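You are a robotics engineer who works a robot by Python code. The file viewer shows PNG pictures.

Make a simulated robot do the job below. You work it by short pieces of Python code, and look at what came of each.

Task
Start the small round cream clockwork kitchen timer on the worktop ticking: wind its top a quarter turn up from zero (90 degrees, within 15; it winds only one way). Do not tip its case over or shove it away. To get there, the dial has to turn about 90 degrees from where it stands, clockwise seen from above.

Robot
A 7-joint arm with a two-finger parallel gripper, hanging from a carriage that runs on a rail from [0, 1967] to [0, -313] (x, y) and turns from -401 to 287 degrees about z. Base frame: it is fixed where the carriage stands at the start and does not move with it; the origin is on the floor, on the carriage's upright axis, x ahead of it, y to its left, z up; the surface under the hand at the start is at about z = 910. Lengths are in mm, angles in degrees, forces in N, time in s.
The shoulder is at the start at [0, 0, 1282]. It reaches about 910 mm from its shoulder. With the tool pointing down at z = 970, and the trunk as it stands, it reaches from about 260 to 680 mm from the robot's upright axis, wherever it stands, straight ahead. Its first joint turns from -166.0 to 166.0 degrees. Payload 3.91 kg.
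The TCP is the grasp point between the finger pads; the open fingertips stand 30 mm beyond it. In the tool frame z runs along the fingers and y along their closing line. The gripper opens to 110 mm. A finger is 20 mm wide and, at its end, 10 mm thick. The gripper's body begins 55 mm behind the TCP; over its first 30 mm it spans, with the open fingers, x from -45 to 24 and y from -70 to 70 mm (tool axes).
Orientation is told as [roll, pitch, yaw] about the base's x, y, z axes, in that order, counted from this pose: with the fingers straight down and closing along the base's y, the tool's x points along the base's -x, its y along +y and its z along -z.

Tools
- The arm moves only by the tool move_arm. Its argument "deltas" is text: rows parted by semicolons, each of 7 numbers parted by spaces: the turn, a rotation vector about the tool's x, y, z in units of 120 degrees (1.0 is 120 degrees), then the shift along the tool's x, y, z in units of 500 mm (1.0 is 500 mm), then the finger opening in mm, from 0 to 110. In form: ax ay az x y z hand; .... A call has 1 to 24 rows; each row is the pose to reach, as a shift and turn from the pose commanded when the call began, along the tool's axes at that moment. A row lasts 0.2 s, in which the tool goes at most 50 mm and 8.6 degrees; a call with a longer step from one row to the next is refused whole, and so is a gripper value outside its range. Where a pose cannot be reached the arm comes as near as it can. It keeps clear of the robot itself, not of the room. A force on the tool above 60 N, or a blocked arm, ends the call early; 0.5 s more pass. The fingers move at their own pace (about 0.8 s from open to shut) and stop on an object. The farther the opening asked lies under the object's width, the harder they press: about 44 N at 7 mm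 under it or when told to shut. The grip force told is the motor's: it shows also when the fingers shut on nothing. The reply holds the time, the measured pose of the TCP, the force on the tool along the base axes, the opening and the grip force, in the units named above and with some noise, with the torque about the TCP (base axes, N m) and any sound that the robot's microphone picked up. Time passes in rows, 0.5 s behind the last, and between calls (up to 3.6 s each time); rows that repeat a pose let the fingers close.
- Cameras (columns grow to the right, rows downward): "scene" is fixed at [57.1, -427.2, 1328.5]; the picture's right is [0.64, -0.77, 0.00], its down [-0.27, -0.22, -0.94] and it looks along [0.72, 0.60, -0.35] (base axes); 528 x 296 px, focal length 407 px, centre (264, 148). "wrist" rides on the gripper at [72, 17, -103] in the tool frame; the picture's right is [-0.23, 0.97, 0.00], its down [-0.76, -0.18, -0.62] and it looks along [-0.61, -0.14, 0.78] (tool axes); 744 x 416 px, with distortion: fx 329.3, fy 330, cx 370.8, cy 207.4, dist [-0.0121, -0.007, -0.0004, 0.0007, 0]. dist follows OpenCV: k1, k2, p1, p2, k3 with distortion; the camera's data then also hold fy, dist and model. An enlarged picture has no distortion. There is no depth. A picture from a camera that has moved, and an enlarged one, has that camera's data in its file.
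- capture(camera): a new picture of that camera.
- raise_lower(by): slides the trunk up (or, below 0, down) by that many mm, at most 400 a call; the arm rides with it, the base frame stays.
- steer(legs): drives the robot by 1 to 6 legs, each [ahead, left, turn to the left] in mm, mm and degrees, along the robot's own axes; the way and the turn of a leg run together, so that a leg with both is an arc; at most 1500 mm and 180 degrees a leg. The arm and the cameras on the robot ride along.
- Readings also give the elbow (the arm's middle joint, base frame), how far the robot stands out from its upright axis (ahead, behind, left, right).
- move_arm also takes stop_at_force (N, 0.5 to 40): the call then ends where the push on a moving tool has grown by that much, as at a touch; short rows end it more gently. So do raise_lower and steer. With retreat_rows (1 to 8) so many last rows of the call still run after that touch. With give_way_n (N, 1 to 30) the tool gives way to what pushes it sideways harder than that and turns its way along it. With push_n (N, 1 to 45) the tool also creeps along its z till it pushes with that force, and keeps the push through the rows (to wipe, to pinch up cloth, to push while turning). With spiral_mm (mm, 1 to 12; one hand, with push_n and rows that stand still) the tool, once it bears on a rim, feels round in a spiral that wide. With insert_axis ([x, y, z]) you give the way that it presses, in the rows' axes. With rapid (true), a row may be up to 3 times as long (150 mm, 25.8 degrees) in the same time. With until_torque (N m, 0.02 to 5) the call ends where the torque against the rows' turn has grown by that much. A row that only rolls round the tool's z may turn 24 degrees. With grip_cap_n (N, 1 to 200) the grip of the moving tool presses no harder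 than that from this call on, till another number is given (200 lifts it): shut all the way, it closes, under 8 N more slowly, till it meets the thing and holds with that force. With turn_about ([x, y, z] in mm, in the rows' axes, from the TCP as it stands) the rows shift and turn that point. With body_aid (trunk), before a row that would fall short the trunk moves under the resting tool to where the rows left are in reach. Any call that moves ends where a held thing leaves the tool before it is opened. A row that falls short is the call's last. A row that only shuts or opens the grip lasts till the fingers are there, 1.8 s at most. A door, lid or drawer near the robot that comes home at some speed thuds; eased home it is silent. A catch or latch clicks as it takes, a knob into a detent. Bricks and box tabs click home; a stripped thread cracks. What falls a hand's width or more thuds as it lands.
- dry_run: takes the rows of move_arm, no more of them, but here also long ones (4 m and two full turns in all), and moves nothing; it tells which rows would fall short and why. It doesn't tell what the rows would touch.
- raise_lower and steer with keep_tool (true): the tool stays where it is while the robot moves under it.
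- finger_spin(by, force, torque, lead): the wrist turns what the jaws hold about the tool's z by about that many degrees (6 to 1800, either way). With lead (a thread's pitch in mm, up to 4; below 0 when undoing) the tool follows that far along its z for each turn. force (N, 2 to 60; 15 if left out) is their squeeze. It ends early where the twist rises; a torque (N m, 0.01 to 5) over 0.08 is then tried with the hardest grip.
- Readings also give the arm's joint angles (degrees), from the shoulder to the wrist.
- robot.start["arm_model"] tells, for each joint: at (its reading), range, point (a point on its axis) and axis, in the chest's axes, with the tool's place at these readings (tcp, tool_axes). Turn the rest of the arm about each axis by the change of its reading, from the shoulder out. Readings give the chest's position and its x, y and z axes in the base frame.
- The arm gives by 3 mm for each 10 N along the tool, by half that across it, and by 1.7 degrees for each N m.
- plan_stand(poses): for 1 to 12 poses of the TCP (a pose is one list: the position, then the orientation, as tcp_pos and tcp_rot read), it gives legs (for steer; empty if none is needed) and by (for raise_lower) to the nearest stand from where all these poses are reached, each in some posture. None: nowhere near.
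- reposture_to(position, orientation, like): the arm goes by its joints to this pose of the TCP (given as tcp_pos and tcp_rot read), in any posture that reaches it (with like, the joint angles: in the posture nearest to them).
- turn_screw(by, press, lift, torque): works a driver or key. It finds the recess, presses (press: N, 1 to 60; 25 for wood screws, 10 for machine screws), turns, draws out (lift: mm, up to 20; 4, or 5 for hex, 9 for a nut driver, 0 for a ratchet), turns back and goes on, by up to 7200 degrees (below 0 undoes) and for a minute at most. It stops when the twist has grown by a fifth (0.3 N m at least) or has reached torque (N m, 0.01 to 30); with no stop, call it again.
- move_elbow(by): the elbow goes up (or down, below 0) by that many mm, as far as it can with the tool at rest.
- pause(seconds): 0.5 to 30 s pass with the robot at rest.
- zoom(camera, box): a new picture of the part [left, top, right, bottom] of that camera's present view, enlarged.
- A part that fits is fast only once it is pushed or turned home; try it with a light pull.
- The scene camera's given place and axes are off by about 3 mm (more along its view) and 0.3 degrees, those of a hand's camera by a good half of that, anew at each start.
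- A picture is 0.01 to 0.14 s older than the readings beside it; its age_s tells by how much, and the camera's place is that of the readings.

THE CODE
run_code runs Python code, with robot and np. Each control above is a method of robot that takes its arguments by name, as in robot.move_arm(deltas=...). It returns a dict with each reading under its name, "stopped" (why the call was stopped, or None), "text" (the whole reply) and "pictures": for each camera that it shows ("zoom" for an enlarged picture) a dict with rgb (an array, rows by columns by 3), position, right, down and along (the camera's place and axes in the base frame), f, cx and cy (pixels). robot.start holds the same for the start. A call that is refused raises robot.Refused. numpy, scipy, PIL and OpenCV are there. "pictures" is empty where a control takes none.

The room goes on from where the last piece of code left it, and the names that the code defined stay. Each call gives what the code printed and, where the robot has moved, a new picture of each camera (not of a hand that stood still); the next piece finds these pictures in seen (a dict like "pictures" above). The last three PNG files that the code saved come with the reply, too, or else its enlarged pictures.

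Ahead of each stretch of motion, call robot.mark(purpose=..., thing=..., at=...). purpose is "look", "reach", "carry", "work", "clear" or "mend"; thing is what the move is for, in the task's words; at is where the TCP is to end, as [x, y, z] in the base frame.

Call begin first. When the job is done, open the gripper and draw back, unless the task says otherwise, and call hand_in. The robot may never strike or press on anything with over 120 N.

Request:
begin()

```text
The code runs in /workdir/runs/start0.
time_s: 0.0
tcp_pos: [463.9, 284.1, 1160.4]
tcp_rot: [-0.1, 0.0, 0.0]
contact_force: [0.2, 1.3, 0.0]
wrist_torque: [0.02, 0.08, 0.01]
width: 110.0
gripper_force: 0.0
joint angles: [7.7, 78.5, -64.2, 89.6, 77.1, -115.2, 76.3]
elbow: [352.8, -13.7, 1229.3]
trunk travel left (down, up): [-204.0, 376.0]
robot x, y, heading: [1.8, -0.6, -0.1]
stands out: [510.0, 94.0, 354.0, 113.0]
chest position: [0.8, 0.3, 1281.9]
chest axes: [[1.0, 0.0, 0.0], [0.0, 1.0, 0.0], [0.0, 0.0, 1.0]]
at 0 s; pictures: scene, wrist
```

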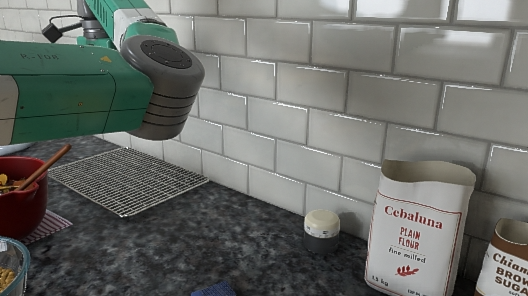

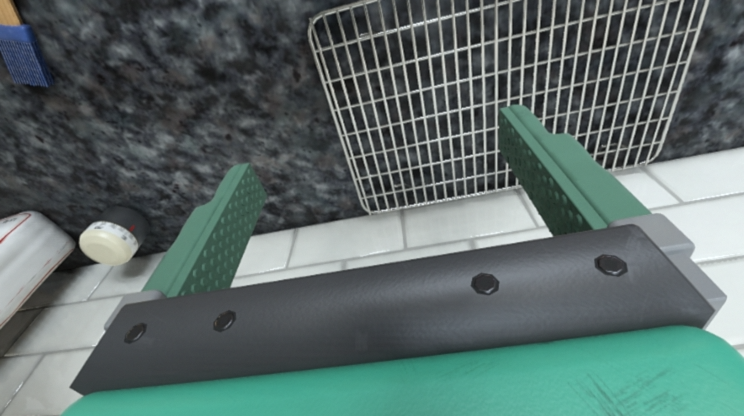

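```python
from PIL import Image
import json
print(robot.start.keys())
print(robot.start['arm_model'])
for k,p in robot.start['pictures'].items():
    print(k,{a:b for a,b in p.items() if a!='rgb'})
z1=robot.zoom(camera='scene',box=[282,195,362,265])
z2=robot.zoom(camera='wrist',box=[60,190,170,280])
for i,z in enumerate([z1,z2]):
    p=z['pictures']['zoom']; print({a:b for a,b in p.items() if a!='rgb'},p['rgb'].shape)
    Image.fromarray(p['rgb']).save(f'z{i}.png')
```

```text
dict_keys(['stopped', 'text', 'time_s', 'tcp_pos', 'tcp_rot', 'contact_force', 'wrist_torque', 'width', 'gripper_force', 'joint angles', 'elbow', 'trunk travel left (down, up)', 'robot x, y, heading', 'stands out', 'chest position', 'chest axes', 'pictures', 'arm_model'])
{'at': [7.72, 78.54, -64.24, 89.56, 77.11, -115.17, 76.32], 'range': [[-164.0, 164.0], [-66.0, 124.0], [-147.0, 147.0], [2.0, 147.0], [-164.0, 164.0], [-115.0, 115.0], [-172.0, 172.0]], 'point': [[0.0, 0.0, 102.8], [0.0, 0.0, 0.0], [103.6, -14.0, -21.2], [353.1, -13.8, -54.7], [413.1, 78.0, -15.5], [463.2, 284.1, 83.9], [463.2, 284.0, 13.9]], 'axis': [[0.0, 0.0, -1.0], [-0.1343, -0.9909, 0.0], [0.9712, -0.1316, -0.1988], [0.119, -0.4547, 0.8827], [0.214, 0.8798, 0.4244], [0.9717, -0.2363, -0.0001], [-0.0003, -0.0009, -1.0]], 'slides': [False, False, False, False, False, False, False], 'tcp': [463.1, 283.9, -121.1], 'tool_axes': [[-1.0, -0.0001, 0.0003], [-0.0001, 1.0, -0.0009], [-0.0003, -0.0009, -1.0]]}
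scene {'position': array([  57.1, -427.2, 1328.5]), 'right': array([ 0.6366, -0.7712,  0.    ]), 'down': array([-0.272 , -0.2245, -0.9357]), 'along': array([ 0.7216,  0.5957, -0.3527]), 'f': 406.6, 'cx': 264.0, 'cy': 148.0, 'age_s': 0.069}
wrist {'position': array([ 391. ,  301.2, 1263.8]), 'right': array([ 0.2255,  0.9743, -0.0036]), 'down': array([ 0.7623, -0.1741,  0.6234]), 'along': array([ 0.6067, -0.1432, -0.7819]), 'f': 329.3, 'cx': 370.8, 'cy': 207.4, 'fy': 330.0, 'dist': array([-0.0121, -0.007 , -0.0004,  0.0007,  0.    ]), 'model': 'radial', 'age_s': 0.04}
{'position': array([  57.1, -427.2, 1328.5]), 'right': array([ 0.6366, -0.7712,  0.    ]), 'down': array([-0.272 , -0.2245, -0.9357]), 'along': array([ 0.7216,  0.5957, -0.3527]), 'f': 1719.4, 'cx': 18.7, 'cy': -198.7, 'age_s': 0.069} (296, 528, 3)
{'position': array([ 391. ,  301.2, 1263.8]), 'right': array([ 0.2255,  0.9743, -0.0036]), 'down': array([ 0.7623, -0.1741,  0.6234]), 'along': array([ 0.6067, -0.1432, -0.7819]), 'f': 1497.8, 'cx': 1553.7, 'cy': 79.8, 'age_s': 0.04} (417, 744, 3)
at 0 s; pictures: z0.png, z1.png
```

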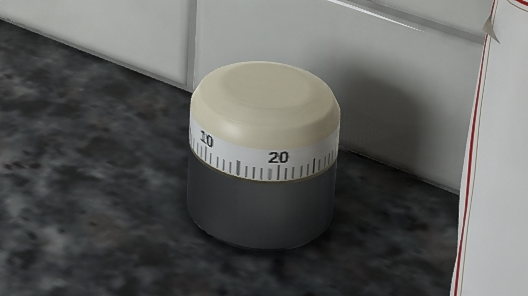

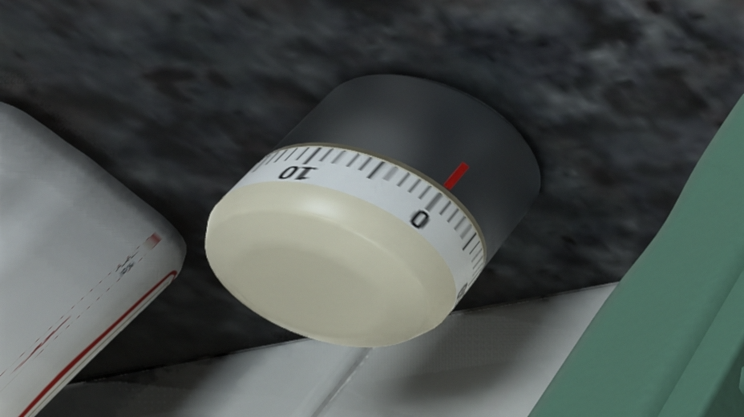

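```python
import cv2
from scipy.optimize import least_squares
P1=z1['pictures']['zoom'];P2=z2['pictures']['zoom']
S=robot.start['pictures']['scene'];W=robot.start['pictures']['wrist']
def ray(p,u,v):
    if 'dist' in p:
        K=np.array([[p['f'],0,p['cx']],[0,p['fy'],p['cy']],[0,0,1.]])
        x,y=cv2.undistortPoints(np.array([[[u,v]]],float),K,np.array(p['dist'],float))[0,0]
    else:
        x=(u-p['cx'])/p['f'];y=(v-p['cy'])/p['f']
    d=x*p['right']+y*p['down']+p['along']
    return np.array(p['position'],float),d/np.linalg.norm(d)
def proj(p,X):
    X=np.atleast_2d(X)-p['position']
    c=np.stack([X@p['right'],X@p['down'],X@p['along']],1)
    if 'dist' in p:
        K=np.array([[p['f'],0,p['cx']],[0,p['fy'],p['cy']],[0,0,1.]])
        return cv2.projectPoints(c,np.zeros(3),np.zeros(3),K,np.array(p['dist'],float))[0][:,0]
    return np.stack([p['cx']+p['f']*c[:,0]/c[:,2],p['cy']+p['f']*c[:,1]/c[:,2]],1)
def onz(p,u,v,z):
    o,d=ray(p,u,v);return o+d*(z-o[2])/d[2]
def tri(*rs):
    A=sum(np.eye(3)-np.outer(d,d) for o,d in rs);b=sum((np.eye(3)-np.outer(d,d))@o for o,d in rs)
    X=np.linalg.solve(A,b);return X,[np.linalg.norm(np.cross(X-o,d)) for o,d in rs]
print(tri(ray(P1,266,86),ray(P2,320,283)))
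print('10',tri(ray(P1,206,139),ray(P2,297,173)))
for uv in [(212,182),(303,216),(365,240)]: print('wall',onz(S,*uv,910))
for uv in [(0,22),(188,92),(456,194)]: print('wall z',onz(P1,*uv,910))
for uv in [(255,234),(365,215),(740,149)]: print('wall w',onz(W,*uv,910))
for uv in [(365,282),(400,296)]: print('flour',onz(S,*uv,910))
for n,p in (('a',P1),('b',P2)):
    Image.fromarray(p['rgb']).resize((p['rgb'].shape[1]*2,p['rgb'].shape[0]*2),Image.LANCZOS).point(lambda v:255*(v/255)**0.7).save(n+'.png')
```

```text
(array([ 609.97093253, -107.24703361,  967.68050116]), [np.float64(3.908121614184351), np.float64(3.908121614184146)])
10 (array([579.7653485 , -99.09917931, 954.36576223]), [np.float64(5.062194148289049), np.float64(5.0621941482887625)])
wall [656.7120465  228.84921853 910.        ]
wall [662.98020282 -29.25069659 910.        ]
wall [ 663.76350458 -165.21117628  910.        ]
wall z [658.78692863  81.99672608 910.        ]
wall z [661.86998669 -32.53020244 910.        ]
wall z [ 663.99429444 -169.864449    910.        ]
wall w [676.28763087  58.58189536 910.        ]
wall w [676.94528472 225.426229   910.        ]
wall w [677.52265056 698.94838796 910.        ]
flour [ 557.27783464 -218.19660819  910.        ]
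flour [ 561.45930601 -272.64807086  910.        ]
at 0 s; pictures: a.png, b.png
```

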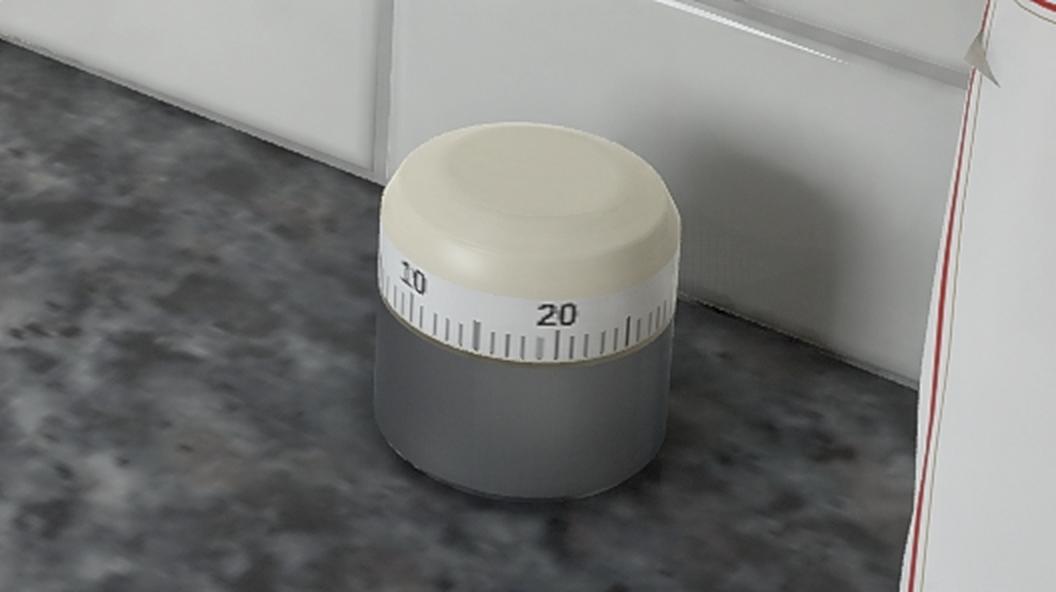

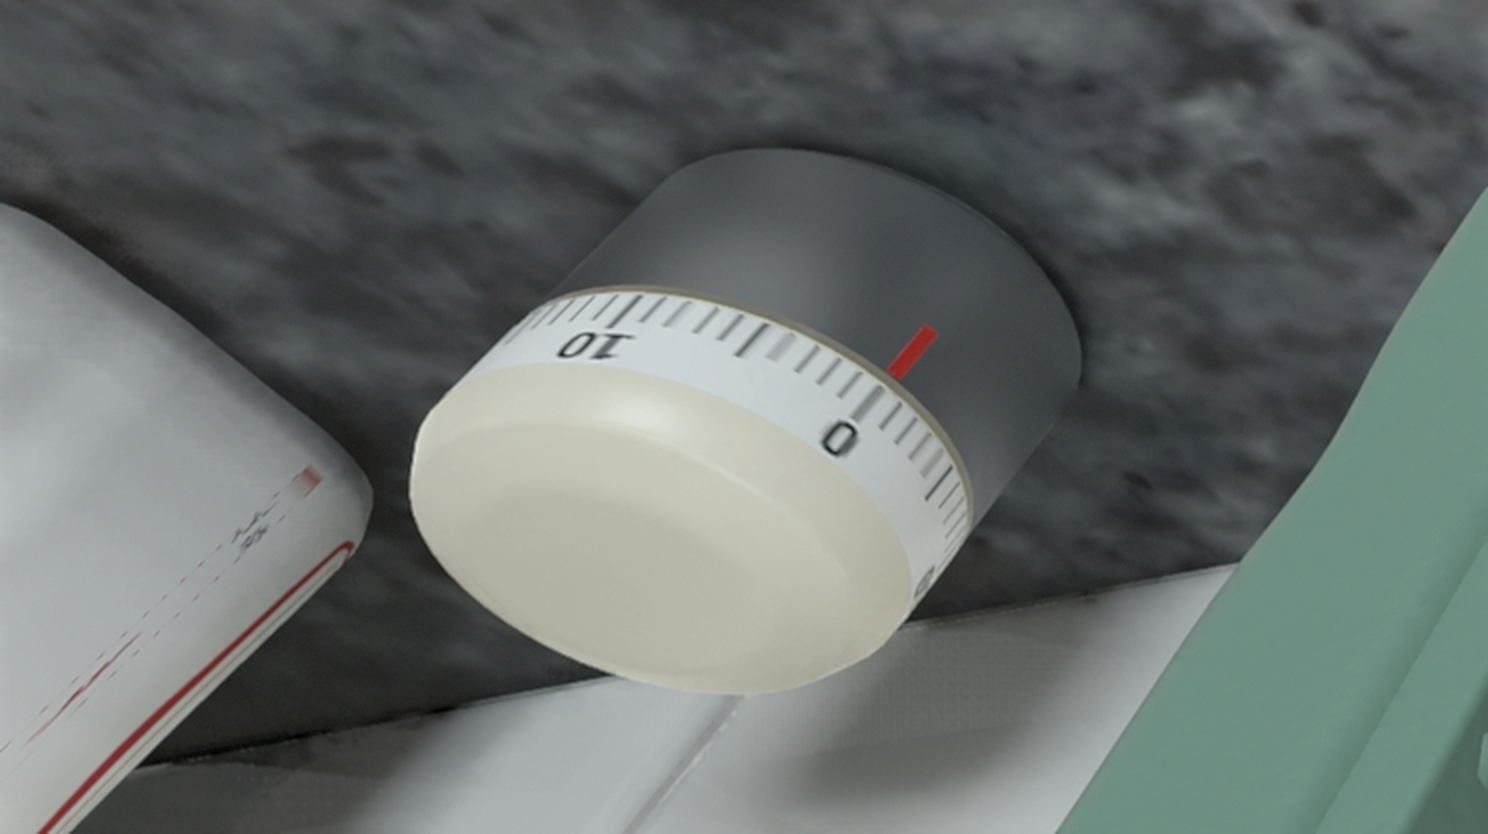

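```python
z3=robot.zoom(camera='scene',box=[280,146,528,296]);P3=z3['pictures']['zoom']
z4=robot.zoom(camera='wrist',box=[0,180,260,350]);P4=z4['pictures']['zoom']
z5=robot.zoom(camera='scene',box=[0,0,260,150]);P5=z5['pictures']['zoom']
def sv(p,n,s=2,g=0.75):
    Image.fromarray(p['rgb']).resize((p['rgb'].shape[1]*s,p['rgb'].shape[0]*s),Image.LANCZOS).point(lambda v:255*(v/255)**g).save(n+'.png')
sv(P3,'a');sv(P4,'b');sv(P5,'c')
```

```text
at 0 s; pictures: a.png, b.png, c.png
```

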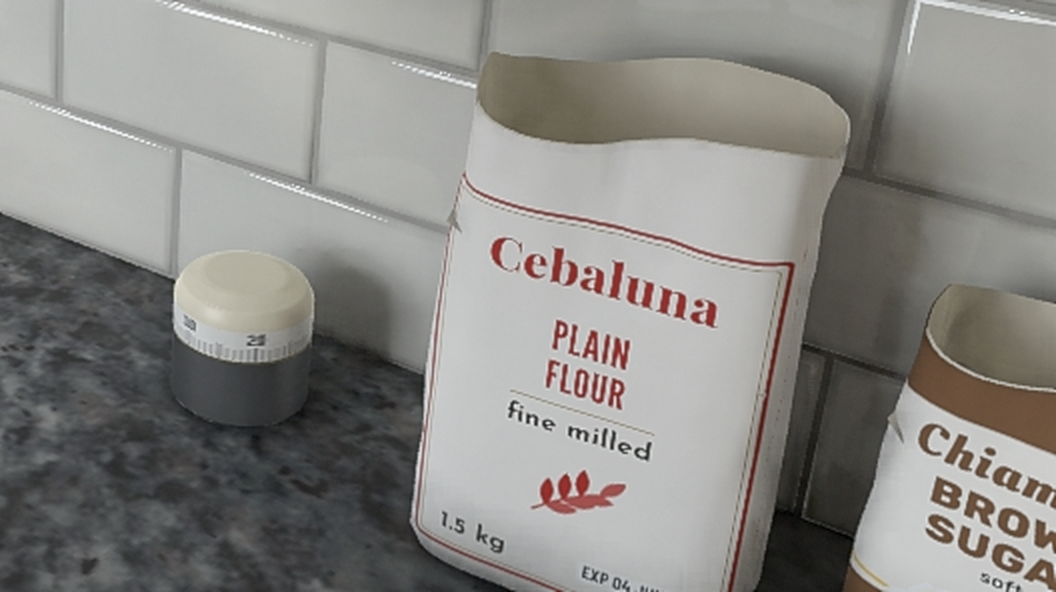

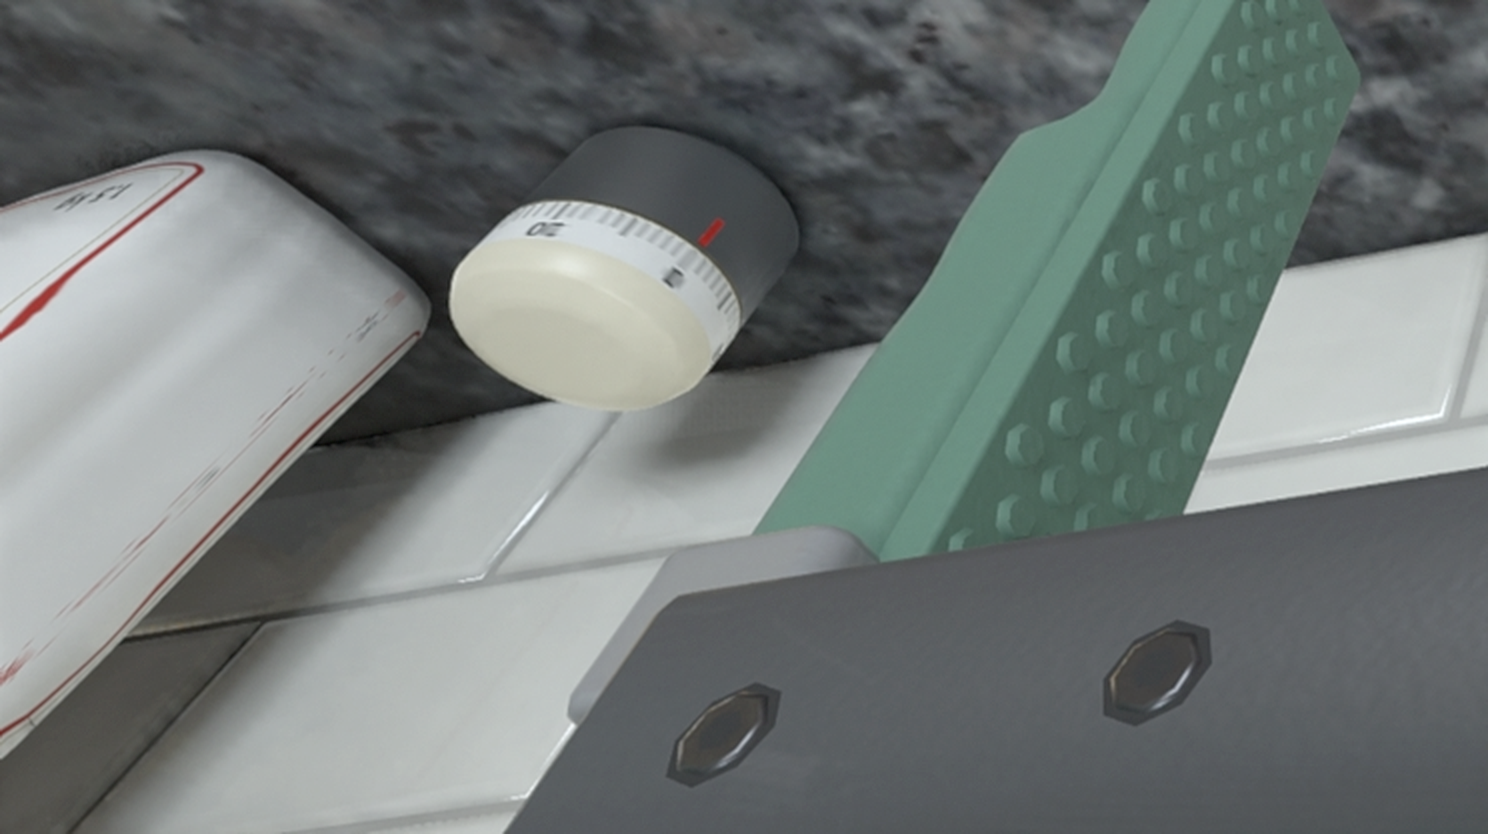

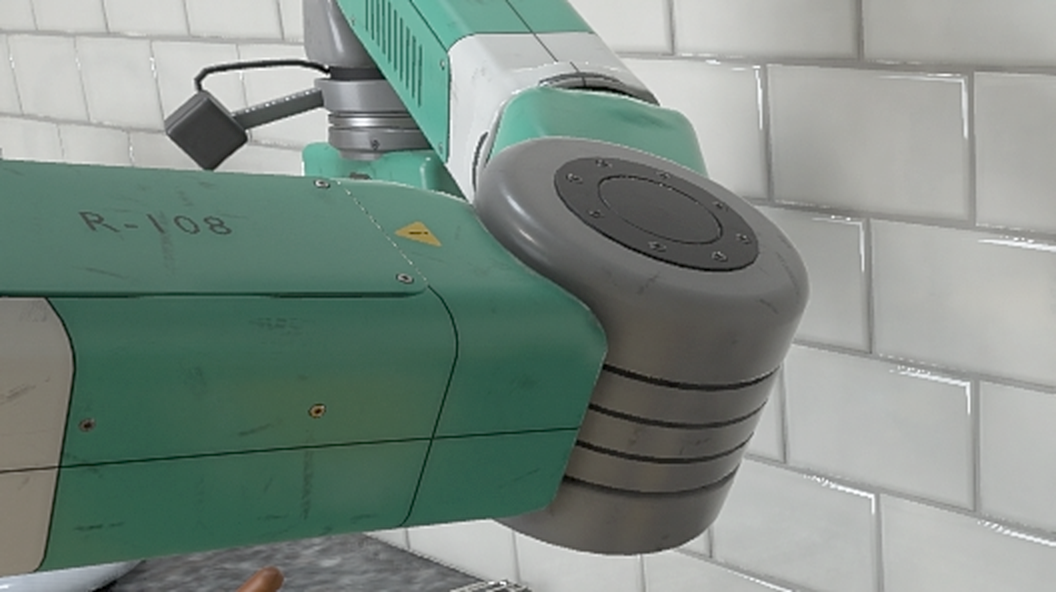

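```python
np.set_printoptions(precision=1,suppress=True)
print('bag red corner',tri(ray(P3,417/2,527/2),ray(P4,200/2,167/2)))
print('1.5',tri(ray(P3,450/2,523/2),ray(P4,112/2,192/2)))
for uv in [(240,155),(430,305),(310,448),(540,404),(870,343),(1290,268),(1486,233)]: print('w',uv,onz(P4,uv[0]/2,uv[1]/2,910))
def onx(p,u,v,x):
    o,d=ray(p,u,v);return o+d*(x-o[0])/d[0]
def ony(p,u,v,y):
    o,d=ray(p,u,v);return o+d*(y-o[1])/d[1]
for uv,x in [((478,100),570),((495,53),630),((550,141),560),((840,158),570),((700,58),635),((465,175),560)]: print('bag top',onx(P3,uv[0]/2,uv[1]/2,x))
print('tile joint',tri(ray(P3,178/2,148/2),ray(P4,483/2,581/2)))
print('tile joint2',tri(ray(P3,314/2,188/2),ray(P4,265/2,620/2)))
# seam circle fit, per camera, at given z
def circ(pts):
    A=np.c_[2*pts[:,0],2*pts[:,1],np.ones(len(pts))];s=np.linalg.lstsq(A,(pts[:,:2]**2).sum(1),rcond=None)[0]
    return np.array([s[0],s[1],np.sqrt(s[2]+s[0]**2+s[1]**2)])
seam1=[(380,295),(402,324),(440,346),(480,358),(540,364),(600,358),(640,343),(672,318)]
bot1=[(378,425),(410,467),(460,490),(530,499),(600,489),(640,468),(662,438)]
seam2=[(555,298),(620,287),(700,296),(800,326),(890,377),(945,436),(970,495)]
bot2=[(680,172),(720,153),(780,148),(860,162),(950,200),(1030,258),(1075,325),(1080,385)]
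for z in (940,944,948):
    print(z,circ(np.array([onz(P1,u/2,v/2,z) for u,v in seam1])),circ(np.array([onz(P2,u/2,v/2,z) for u,v in seam2])))
for z in (908,912):
    print(z,circ(np.array([onz(P1,u/2,v/2,z) for u,v in bot1])),circ(np.array([onz(P2,u/2,v/2,z) for u,v in bot2])))
# gripper plate in tool frame
T=np.array(robot.start['tcp_pos'])
for uv in [(122,305),(70,388),(637,224),(716,308),(65,412),(744,350),(692,245),(726,297)]:
    for xx in (15,24):
        q=onx(W,*uv,T[0]-xx)-T; print(uv,q*[-1,1,-1],end=' ')
    print()
```

```text
bag red corner (array([ 558.2, -221.8,  921. ]), [np.float64(5.087176512609354), np.float64(5.087176512609341)])
1.5 (array([ 554.5, -236.1,  932.4]), [np.float64(5.063190828945192), np.float64(5.063190828945309)])
w (240, 155) [ 567.8 -229.8  910. ]
w (430, 305) [ 632.9 -223.5  910. ]
w (310, 448) [ 682.8 -319.1  910. ]
w (540, 404) [ 681.1 -223.8  910. ]
w (870, 343) [679.7 -96.3 910. ]
w (1290, 268) [679.2  52.6 910. ]
w (1486, 233) [678.9 117.9 910. ]
bag top [ 570.  -219.8 1094.3]
bag top [ 630.  -200.4 1088.5]
bag top [ 560.  -251.  1091.1]
bag top [ 570.  -338.2 1107.9]
bag top [ 635.  -275.3 1104.4]
bag top [ 560.  -222.2 1068.9]
tile joint (array([ 608.7,  -76. , 1033.5]), [np.float64(16.75999926762356), np.float64(16.759999267623602)])
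tile joint2 (array([ 612.4, -141.5, 1032.8]), [np.float64(15.865661190898688), np.float64(15.865661190898988)])
940 [ 605.4 -107.2   31.7] [ 616.7 -117.1   31.7]
944 [ 599.7 -110.5   31.4] [ 613.9 -111.9   31.3]
948 [ 594.1 -113.8   31.1] [ 611.1 -106.7   31. ]
908 [ 603.9 -108.    30.5] [ 616.6 -116.9   31.6]
912 [ 598.7 -111.1   30.2] [ 614.1 -112.2   31.2]
(122, 305) [ 15.  -65.2 -51.6] (122, 305) [ 24.  -52.4 -59.7] 
(70, 388) [ 15.  -64.1 -73.3] (70, 388) [ 24.  -51.5 -78. ] 
(637, 224) [ 15.   62.  -50.9] (637, 224) [ 24.  55. -59.] 
(716, 308) [ 15.   62.3 -72. ] (716, 308) [ 24.   55.3 -76.8] 
(65, 412) [ 15.  -61.3 -78.4] (65, 412) [ 24.  -49.1 -82.3] 
(744, 350) [ 15.   61.1 -79.2] (744, 350) [ 24.   54.3 -83. ] 
(692, 245) [ 15.   67.7 -58.5] (692, 245) [ 24.   59.8 -65.5] 
(726, 297) [ 15.   65.1 -70.3] (726, 297) [ 24.   57.6 -75.4]
at 0 s; pictures: none, as the robot has not moved
```

```python
from scipy.spatial.transform import Rotation as Ro, Slerp
R0=np.diag([-1.,1,-1])
def Rm(r,p,y): return Ro.from_euler('xyz',[r,p,y],degrees=True).as_matrix()@R0
def rows(cur,poses):
    p0,Ra=cur;out=[]
    for p,R,w in poses:
        rv=Ro.from_matrix(Ra.T@R).as_rotvec(degrees=True)/120;s=Ra.T@(p-p0)/500
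        out.append(' '.join(f'{v:.5f}' for v in [*rv,*s])+f' {w:.1f}')
    return '; '.join(out)
def box(x,y,z,n=6):
    return np.array([[a,b,c] for a in np.linspace(*x,n) for b in np.linspace(*y,n) for c in np.linspace(*z,n)])
def hand(w):
    return {'fing':np.r_[box((-10,10),(w/2,w/2+13),(-55,30)),box((-10,10),(-w/2-13,-w/2),(-55,30))],
      'body':box((-45,24),(-70,70),(-85,-55)),'back':box((-45,28),(-62,62),(-115,-85)),'cam':box((47,97),(-8,42),(-135,-85)),'wrist':box((-45,45),(-45,45),(-250,-115))}
C=np.array([612,-111,956.])
def clear(p,R,w,wall=None,bagy=-219):
    wall=wall or C[0]+63;o={}
    for k,q in hand(w).items():
        X=p+q@R.T
        lo=np.array([556,-345,900]);hi=np.array([645,bagy,1100])
        d=np.linalg.norm(np.maximum(0,np.maximum(lo-X,X-hi)),axis=1).min()
        o[k]=(round(wall-X[:,0].max()),round(d))
    return o
cur=(np.array(robot.start['tcp_pos']),Rm(0,0,0))
for th in (20,25,30):
  for yaw in (45,35,25,-45,-55,-65):
    R=Rm(0,-th,yaw);p=C-22*R[:,2]
    print(th,yaw,clear(p,R,80))
Rp=Rm(0,-27,35);pp=np.array([590,-95,1020.])-22*Rp[:,2]
ps=[(pp,Rp,84)]+[(C-22*Rm(0,-27,y)[:,2],Rm(0,-27,y),84) for y in (35,5,-25,-55)]
print(robot.dry_run(deltas=rows(cur,ps))['text'])
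```

```text
20 45 {'fing': (17, 45), 'body': (2, 17), 'back': (15, 12), 'cam': (114, 29), 'wrist': (34, 7)}
20 35 {'fing': (23, 44), 'body': (10, 17), 'back': (23, 15), 'cam': (125, 48), 'wrist': (41, 15)}
20 25 {'fing': (30, 45), 'body': (19, 20), 'back': (32, 21), 'cam': (133, 66), 'wrist': (48, 29)}
20 -45 {'fing': (17, 62), 'body': (2, 47), 'back': (15, 60), 'cam': (90, 160), 'wrist': (34, 79)}
20 -55 {'fing': (13, 68), 'body': (-3, 55), 'back': (9, 68), 'cam': (75, 170), 'wrist': (29, 86)}
20 -65 {'fing': (10, 75), 'body': (-7, 64), 'back': (4, 77), 'cam': (59, 178), 'wrist': (24, 93)}
25 45 {'fing': (17, 41), 'body': (8, 11), 'back': (22, 5), 'cam': (119, 29), 'wrist': (43, 0)}
25 35 {'fing': (22, 41), 'body': (16, 12), 'back': (31, 9), 'cam': (130, 48), 'wrist': (51, 12)}
25 25 {'fing': (29, 42), 'body': (26, 16), 'back': (41, 17), 'cam': (139, 66), 'wrist': (59, 29)}
25 -45 {'fing': (17, 62), 'body': (8, 53), 'back': (22, 67), 'cam': (95, 165), 'wrist': (43, 88)}
25 -55 {'fing': (12, 67), 'body': (1, 61), 'back': (15, 76), 'cam': (79, 175), 'wrist': (36, 96)}
25 -65 {'fing': (10, 74), 'body': (-4, 71), 'back': (9, 86), 'cam': (62, 184), 'wrist': (29, 104)}
30 45 {'fing': (17, 37), 'body': (13, 6), 'back': (29, 0), 'cam': (124, 29), 'wrist': (52, 0)}
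30 35 {'fing': (22, 38), 'body': (22, 8), 'back': (39, 4), 'cam': (136, 48), 'wrist': (61, 11)}
30 25 {'fing': (29, 40), 'body': (33, 13), 'back': (50, 13), 'cam': (145, 66), 'wrist': (71, 30)}
30 -45 {'fing': (17, 62), 'body': (13, 58), 'back': (29, 74), 'cam': (100, 170), 'wrist': (52, 97)}
30 -55 {'fing': (12, 67), 'body': (5, 67), 'back': (21, 84), 'cam': (83, 181), 'wrist': (43, 106)}
30 -65 {'fing': (10, 74), 'body': (-1, 78), 'back': (13, 95), 'cam': (65, 190), 'wrist': (35, 116)}
every row is in reach
at 0 s; pictures: scene, wrist
```

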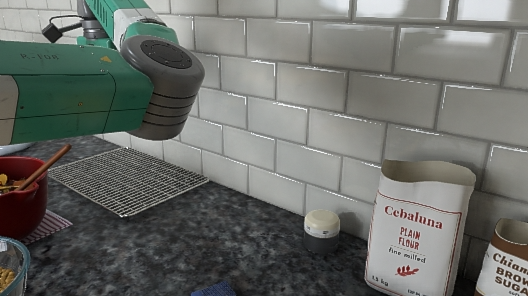

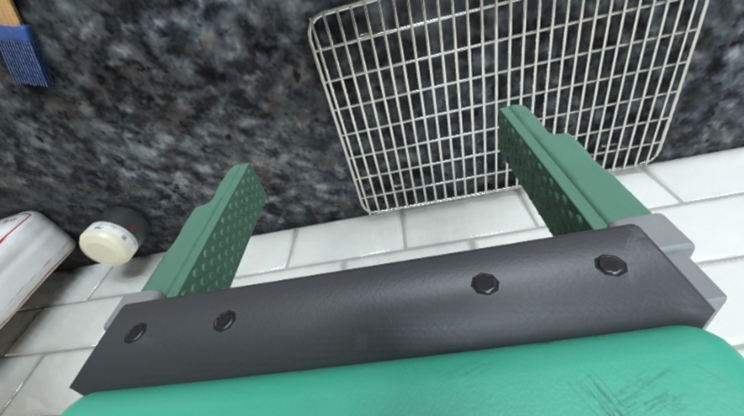

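```python
AM=robot.start['arm_model'];CH=np.array(robot.start['chest position'])
q0=np.array(AM['at']);PT=np.array(AM['point']);AX=np.array(AM['axis']);RG=np.array(AM['range'])
def fk(q):
    R=np.eye(3);t=np.zeros(3);pts=[]
    for i in range(7):
        pts.append(R@PT[i]+t+CH)
        Ri=Ro.from_rotvec(AX[i]/np.linalg.norm(AX[i])*np.radians(q[i]-q0[i])).as_matrix()
        t=t+R@(PT[i]-Ri@PT[i]);R=R@Ri
    return R@np.array(AM['tcp'])+t+CH,R@np.array(AM['tool_axes']).T,np.array(pts)
def ik(p,R,qs,ez=None):
    def f(q):
        a,b,pts=fk(q)
        r=[*(a-p),*(5*Ro.from_matrix(b.T@R).as_rotvec(degrees=True))]
        r+= [0.3*(pts[3][2]-ez)] if ez else list(0.01*(q-qs))
        return r
    s=least_squares(f,np.clip(qs,RG[:,0]+.1,RG[:,1]-.1),bounds=(RG[:,0],RG[:,1]));return s.x,s.cost
Rp=Rm(0,-25,30);pp=np.array([592,-88,1015.])-22*Rp[:,2]
print(pp,clear(pp,Rp,110))
for ez in (1230,1290,1350,1400):
    q,c=ik(pp,Rp,q0,ez);print(ez,q,round(c,2),fk(q)[2][3])
    for y in (35,5,-25,-55):
        R=Rm(0,-25,y);q,c=ik(C-22*R[:,2],R,q);print('   ',y,q,round(c,2),fk(q)[2][3])
qp,c=ik(pp,Rp,q0,1350)
for s in np.linspace(0,1,11):
    a,b,pts=fk(q0+s*(qp-q0));print(a,pts[3],clear(a,b,110))
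```

```text
[ 583.9  -92.6 1034.9] {'fing': (38, 51), 'body': (41, 37), 'back': (56, 41), 'cam': (155, 87), 'wrist': (75, 54)}
1230 [ 61.8  81.7 -91.3  94.7  80.3 -64.4   3.3] 0.0 [ 199.8 -292.2 1230. ]
    35 [ 59.6  76.6 -93.3  83.9  81.7 -60.8 -11.2] 0.02 [ 207.8 -278.8 1197.7]
    5 [ 59.3  74.5 -92.7  91.4  62.  -65.8  30.6] 0.11 [ 207.8 -274.9 1185.4]
    -25 [ 54.   72.8 -91.   91.4  50.2 -78.3  65.1] 0.08 [ 230.6 -252.4 1176.1]
    -55 [ 45.8  71.7 -87.7  84.2  46.5 -91.6  92.5] 0.05 [ 263.2 -216.  1171.4]
1290 [  60.6   92.5 -101.6   94.7   89.7  -53.3    4.4] 0.0 [ 207.2 -291.6 1290. ]
    35 [  58.3   85.5 -103.4   83.9   91.4  -51.6  -10.5] 0.02 [ 217.8 -281.6 1245.6]
    5 [  57.8   85.3 -103.4   91.4   70.1  -55.6   35.8] 0.13 [ 220.4 -279.4 1244. ]
    -25 [  52.6   84.3 -102.4   91.4   59.5  -68.5   72.2] 0.08 [ 244.1 -258.1 1238.6]
    -55 [  45.    83.  -100.5   84.2   58.9  -82.2   99.6] 0.05 [ 275.9 -222.6 1232. ]
1350 [  57.2  103.4 -112.9   94.7  101.2  -41.6    2.9] 0.0 [ 219.  -274.7 1350. ]
    35 [  55.4   94.2 -113.8   83.9  102.8  -42.2  -12.1] 0.02 [ 231.1 -273.  1292.9]
    5 [  53.7   96.7 -115.7   91.4   79.1  -43.6   40.2] 0.17 [ 238.2 -265.9 1307.1]
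    -25 [  48.3   96.8 -115.8   91.4   69.4  -56.3   78.8] 0.09 [ 262.  -242.5 1307.6]
    -55 [  40.9   95.5 -115.5   84.2   72.2  -69.9  105.3] 0.05 [ 291.5 -207.1 1300. ]
1400 [  51.8  112.8 -124.9   94.7  116.   -31.1   -3. ] 0.0 [ 233.  -244.6 1400. ]
    35 [  51.1  101.8 -124.4   83.9  116.3  -33.8  -17. ] 0.02 [ 246.1 -254.7 1333.8]
    5 [  41.7  112.2 -138.6   91.4   97.5  -23.6   41.2] 0.21 [ 271.2 -207.  1390.3]
    -25 [  33.3  114.5 -143.3   91.4   87.2  -33.3   85.5] 0.11 [ 294.  -165.6 1401.8]
    -55 [  26.3  112.5 -144.8   84.1   95.8  -47.3  108.1] 0.04 [ 315.4 -131.1 1389.7]
[ 463.9  284.2 1160.8] [ 353.9  -13.5 1227.2] {'fing': (201, 444), 'body': (166, 451), 'back': (166, 467), 'cam': (258, 535), 'wrist': (166, 493)}
[ 484.   267.6 1150.4] [ 353.2  -43.  1239.6] {'fing': (175, 425), 'body': (142, 431), 'back': (143, 446), 'cam': (240, 504), 'wrist': (146, 471)}
[ 503.6  246.7 1138.7] [ 349.6  -72.7 1252. ] {'fing': (149, 402), 'body': (119, 404), 'back': (122, 417), 'cam': (221, 470), 'wrist': (126, 441)}
[ 522.5  221.2 1125.8] [ 343.  -102.1 1264.3] {'fing': (125, 373), 'body': (97, 370), 'back': (101, 381), 'cam': (203, 433), 'wrist': (108, 402)}
[ 540.1  190.9 1112.1] [ 333.4 -131.  1276.5] {'fing': (102, 339), 'body': (77, 334), 'back': (83, 343), 'cam': (186, 389), 'wrist': (91, 361)}
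[ 555.9  155.7 1098. ] [ 320.9 -159.  1288.8] {'fing': (82, 301), 'body': (60, 294), 'back': (67, 301), 'cam': (172, 341), 'wrist': (78, 316)}
[ 569.3  115.6 1083.8] [ 305.6 -185.8 1301. ] {'fing': (64, 259), 'body': (47, 251), 'back': (55, 256), 'cam': (160, 291), 'wrist': (67, 268)}
[ 579.6   70.4 1070. ] [ 287.5 -211.  1313.2] {'fing': (50, 213), 'body': (37, 202), 'back': (47, 208), 'cam': (151, 238), 'wrist': (61, 216)}
[ 586.    20.5 1057. ] [ 267.  -234.5 1325.5] {'fing': (41, 163), 'body': (32, 150), 'back': (44, 155), 'cam': (147, 185), 'wrist': (60, 163)}
[ 587.8  -34.  1045.1] [ 244.  -255.8 1337.7] {'fing': (36, 109), 'body': (33, 95), 'back': (47, 99), 'cam': (148, 135), 'wrist': (64, 107)}
[ 583.9  -92.6 1034.9] [ 219.  -274.7 1350. ] {'fing': (38, 51), 'body': (41, 37), 'back': (56, 41), 'cam': (155, 87), 'wrist': (75, 54)}
at 0 s; pictures: none, as the robot has not moved
```

```python
Rp=Rm(0,-25,30);pp=np.array([588,-86,1016.])-22*Rp[:,2]
qp,c=ik(pp,Rp,q0,1345)
robot.mark(purpose='reach',thing='kitchen timer top',at=[float(v) for v in pp])
r=robot.reposture_to(position=[float(v) for v in pp],orientation=[0,-25,30],like=[float(v) for v in qp])
print(r['text']);cur=(pp,Rp);print(pp)
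```

```text
time_s: 2.1
tcp_pos: [579.6, -90.9, 1036.1]
tcp_rot: [0.4, -25.0, 30.2]
contact_force: [-0.8, 0.1, 0.9]
wrist_torque: [0.01, -0.01, 0.0]
width: 110.0
gripper_force: 0.0
joint angles: [61.6, 89.5, -98.1, 95.5, 87.1, -57.0, 4.4]
elbow: [200.2, -295.8, 1267.2]
trunk travel left (down, up): [-204.0, 376.0]
robot x, y, heading: [1.8, -0.6, -0.1]
stands out: [631.0, 96.0, 96.0, 367.0]
chest position: [0.6, -0.6, 1279.9]
chest axes: [[1.0, 0.0, 0.0002], [0.0, 1.0, -0.0001], [-0.0002, 0.0001, 1.0]]
[ 579.9  -90.6 1035.9]
at 2 s; pictures: scene, wrist
```

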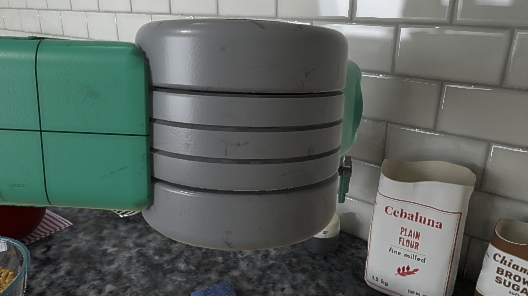

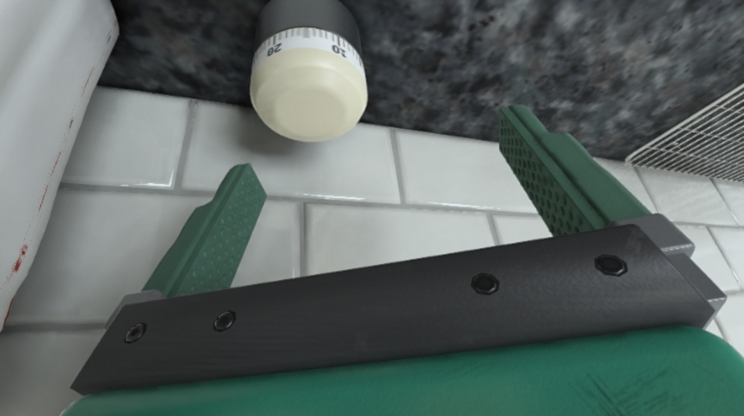

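```python
W2=seen['wrist'];S2=seen['scene'];r2=r
print({a:b for a,b in W2.items() if a!='rgb'})
P6=robot.zoom(camera='wrist',box=[180,0,440,150])['pictures']['zoom']
P7=robot.zoom(camera='scene',box=[290,130,420,260])['pictures']['zoom']
sv(P6,'a');sv(W2,'b');sv(P7,'c')
```

```text
{'position': array([ 477.5, -132.7, 1099. ]), 'right': array([-0.3,  0.9,  0.1]), 'down': array([0.5, 0.1, 0.9]), 'along': array([ 0.8,  0.3, -0.5]), 'f': 329.3, 'cx': 370.8, 'cy': 207.4, 'fy': 330.0, 'dist': array([-0., -0., -0.,  0.,  0.]), 'model': 'radial', 'age_s': 0.024}
at 2 s; pictures: a.png, b.png, c.png
```

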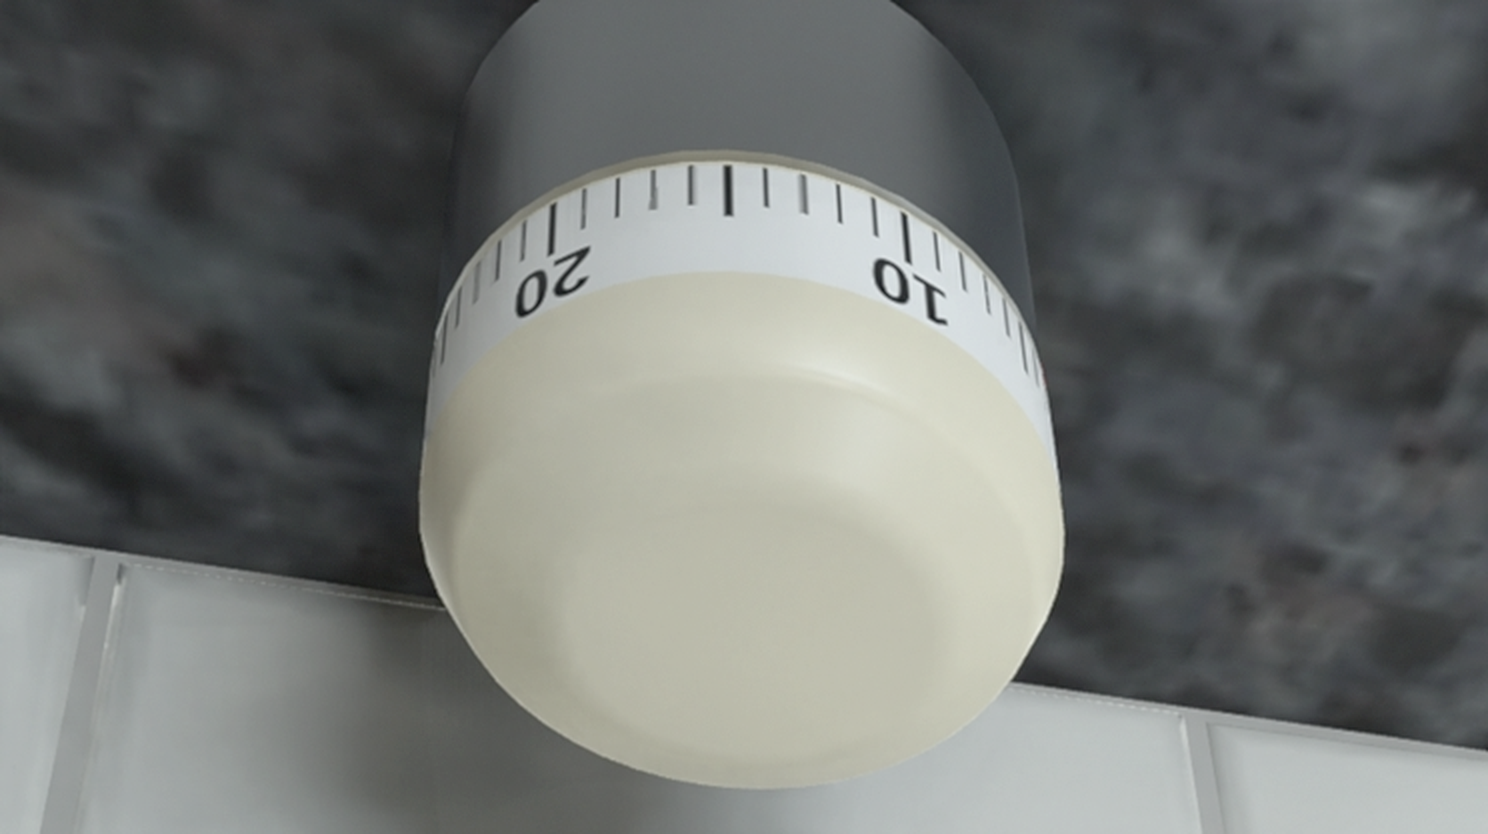

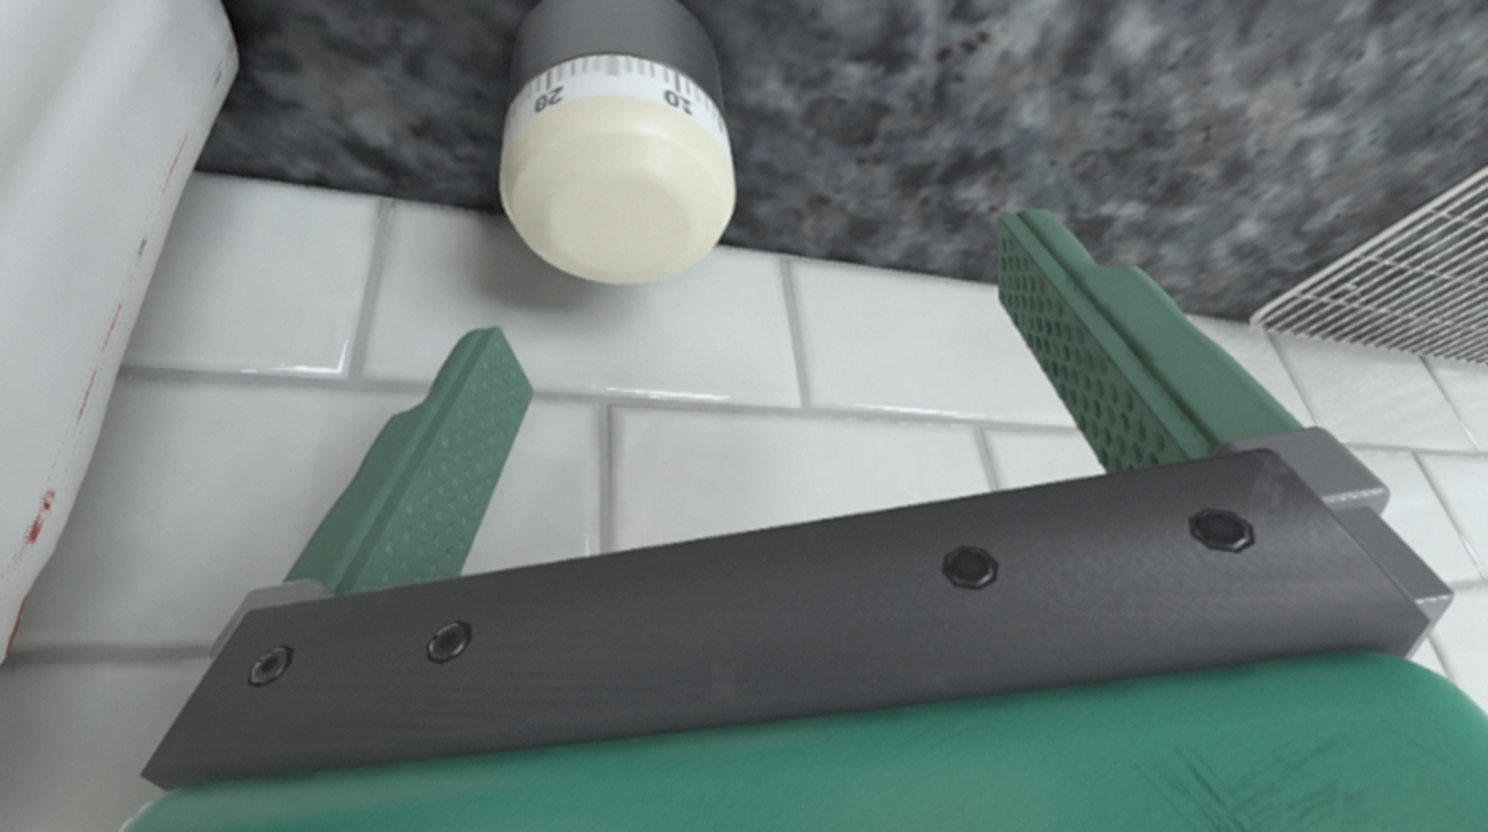

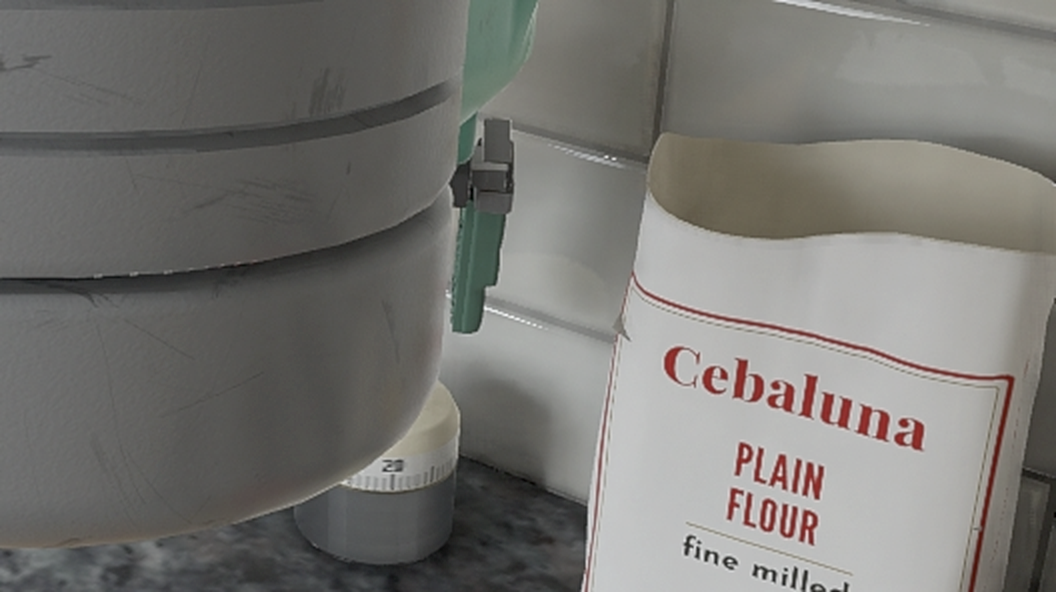

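```python
np.set_printoptions(precision=2,suppress=True)
def adj(p,e):
    M=np.array([p['right'],p['down'],p['along']]).T
    M2=M@Ro.from_rotvec(np.radians(e[3:])).as_matrix()
    q=dict(p);q['position']=p['position']+M@e[:3];q['right'],q['down'],q['along']=M2.T;return q
ticks=[(P6,'w',{15:((727,166),(730,215)),10:((904,213),(909,262)),20:((554,203),(551,255)),5:((1020,324),(1028,375)),25:((447,315),(442,365))}),
(P2,'w',{0:((882,386),(858,419)),5:((765,324),(739,356)),10:((640,296),(612,327)),-5:((950,466),(929,499))}),
(P1,'s',{10:((412,322),(412,294)),15:((477,350),(478,321)),20:((556,359),(557,331)),25:((627,345),(629,317))})]
tiles=[[(W2,'w',353,381),(P4,'w',485,581)],[(W2,'w',806,411),(P3,'s',178,148)],[(W2,'w',785,257),(P1,'s',380,183)],[(W2,'w',604,403),(P3,'s',314,188)]]
T2=np.array(r2['tcp_pos']);R2=Rm(*r2['tcp_rot'])
fing=[((10,-55,30),(498,327)),((-10,-55,30),(533,391)),((10,55,30),(1000,217)),((-10,55,30),(999,297))]
for a,b in fing: print(proj(W2,T2+R2@np.array(a))[0]*2,b)
def res(x,usef=1):
    E={'w':x[:6],'s':x[6:12]};cx,cy,rr,za,zb,ph,wx=x[12:19];o=[]
    o+=list(x[:6]/[1.8,1.8,2.5,.2,.2,.2])+list(x[6:12]/[3,3,5,.3,.3,.3])
    for p,k,d in ticks:
        q=adj(p,E[k])
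        for m,uvs in d.items():
            a=np.radians(ph+6*m)
            for z,uv in zip((za,zb),uvs):
                o+=list((proj(q,[cx+rr*np.cos(a),cy+rr*np.sin(a),z])[0]-np.array(uv)/2)/p['f']/0.0015)
    for i,t in enumerate(tiles):
        for p,k,u,v in t:
            o+=list((proj(adj(p,E[k]),[wx,*x[19+2*i:21+2*i]])[0]-np.array([u,v])/2)/p['f']/0.003)
    if usef:
      for a,b in fing: o+=list((proj(adj(W2,E['w']),T2+R2@np.array(a))[0]-np.array(b)/2)/1.5)
    return np.array(o)
x0=np.r_[np.zeros(12),610,-110,31,945,950,105,672,-190,985,-32,985,-32,910,-110,985]
for uf in (0,1):
    s=least_squares(res,x0,args=(uf,));print(s.cost,s.x[:12],'\n',s.x[12:]);print(np.sqrt(np.diag(np.linalg.inv(s.jac.T@s.jac)))[12:19])
X=s.x
```

```text
[506.45 314.37] (498, 327)
[541.87 382.77] (533, 391)
[995.65 209.31] (1000, 217)
[995.17 293.55] (999, 297)
5.49112940519633 [-0.36 -1.03  1.46  0.14 -0.05  0.11  1.47 -1.94 -1.33  0.31  0.2  -0.03] 
 [ 610.73 -109.25   31.25  945.52  952.3   102.51  677.95 -181.33  985.04
  -28.87  984.92  -27.07  909.41 -104.87  986.97]
[1.96 1.8  0.21 1.88 1.86 0.29 2.7 ]
8.696096853738366 [ 0.62 -2.16  3.47  0.08 -0.01  0.09  1.12 -1.73 -0.9   0.28  0.15 -0.02] 
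 [ 611.63 -107.63   31.23  943.91  950.68  102.56  678.86 -179.63  983.45
  -27.18  983.34  -25.39  907.87 -103.2   985.4 ]
[0.97 0.49 0.2  1.01 0.98 0.26 2.12]
at 2 s; pictures: none, as the robot has not moved
```

```python
Ew=X[:6];Es=X[6:12];cx,cy,rr=X[12:15]
q=adj(P6,Ew);im=cv2.resize(P6['rgb'],None,fx=2,fy=2).copy()
a=np.radians(np.arange(0,360,3))
for (z,rad,col) in [(908,31,(255,0,0)),(942.3,31.2,(255,0,0)),(958,31.2,(0,0,255)),(966,31.2,(0,160,0)),(973,26,(255,0,255))]:
    for u,v in proj(q,np.c_[cx+rad*np.cos(a),cy+rad*np.sin(a),np.full(len(a),z)])*2: cv2.circle(im,(int(u),int(v)),2,col,-1)
Image.fromarray(im).save('a.png')
print('bag back corner',tri(ray(adj(W2,Ew),231/2,45/2),ray(adj(P2,Ew),308/2,480/2)))
print('bag red corner',tri(ray(adj(P3,Es),417/2,527/2),ray(adj(P4,Ew),200/2,167/2)))
print('bag top back',tri(ray(adj(W2,Ew),2,660/2),ray(adj(P3,Es),495/2,53/2)))
for uv in [(238,65),(190,175),(118,370),(62,535),(3,660)]: print(onx(adj(W2,Ew),uv[0]/2,uv[1]/2,628))
for uv,x in [((478,100),570),((478,100),580),((455,215),562),((425,380),562),((412,520),562)]: print('bag front',onx(adj(P3,Es),uv[0]/2,uv[1]/2,x))
q=adj(P7,Es);im=cv2.resize(P7['rgb'],None,fx=2,fy=2).copy()
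def drawbox(im,q,T,R,b,col,s=2):
    c=box(*b,n=2);uv=proj(q,T+c@R.T)*s
    for i in range(8):
        for j in range(i):
            if (c[i]!=c[j]).sum()==1: cv2.line(im,tuple(int(t) for t in uv[i]),tuple(int(t) for t in uv[j]),col,1)
drawbox(im,q,T2,R2,((-45,24),(-70,70),(-85,-55)),(255,0,0));drawbox(im,q,T2,R2,((-10,10),(-65,-55),(-55,30)),(255,255,0));drawbox(im,q,T2,R2,((-45,28),(-62,62),(-115,-85)),(0,0,255))
Image.fromarray(im).save('b.png')
q=adj(P5,Es);im=cv2.resize(P5['rgb'],None,fx=2,fy=2).copy()
for b,col in [(((-45,24),(-70,70),(-85,-55)),(255,0,0)),(((-45,28),(-62,62),(-115,-85)),(0,0,255)),(((47,97),(-8,42),(-135,-85)),(255,255,0))]: drawbox(im,q,T,Rm(0,0,0),b,col)
Image.fromarray(im).save('c.png')
```

```text
bag back corner (array([ 617.57, -208.55,  919.91]), [np.float64(0.27091473113080977), np.float64(0.27091473113071296)])
bag red corner (array([ 560.51, -220.93,  920.25]), [np.float64(0.33602963522803725), np.float64(0.3360296352279877)])
bag top back (array([ 625.46, -206.47, 1083.38]), [np.float64(12.411639604391851), np.float64(12.411639604391665)])
[ 628.   -211.04  913.93]
[ 628.   -211.91  956.69]
[ 628.   -211.31 1013.01]
[ 628.   -210.63 1048.66]
[ 628.   -212.97 1070.86]
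bag front [ 570.   -222.42 1100.  ]
bag front [ 580.   -218.41 1095.5 ]
bag front [ 562.   -221.82 1056.96]
bag front [ 562.   -217.07  984.95]
bag front [ 562.   -217.79  920.78]
at 2 s; pictures: a.png, b.png, c.png
```

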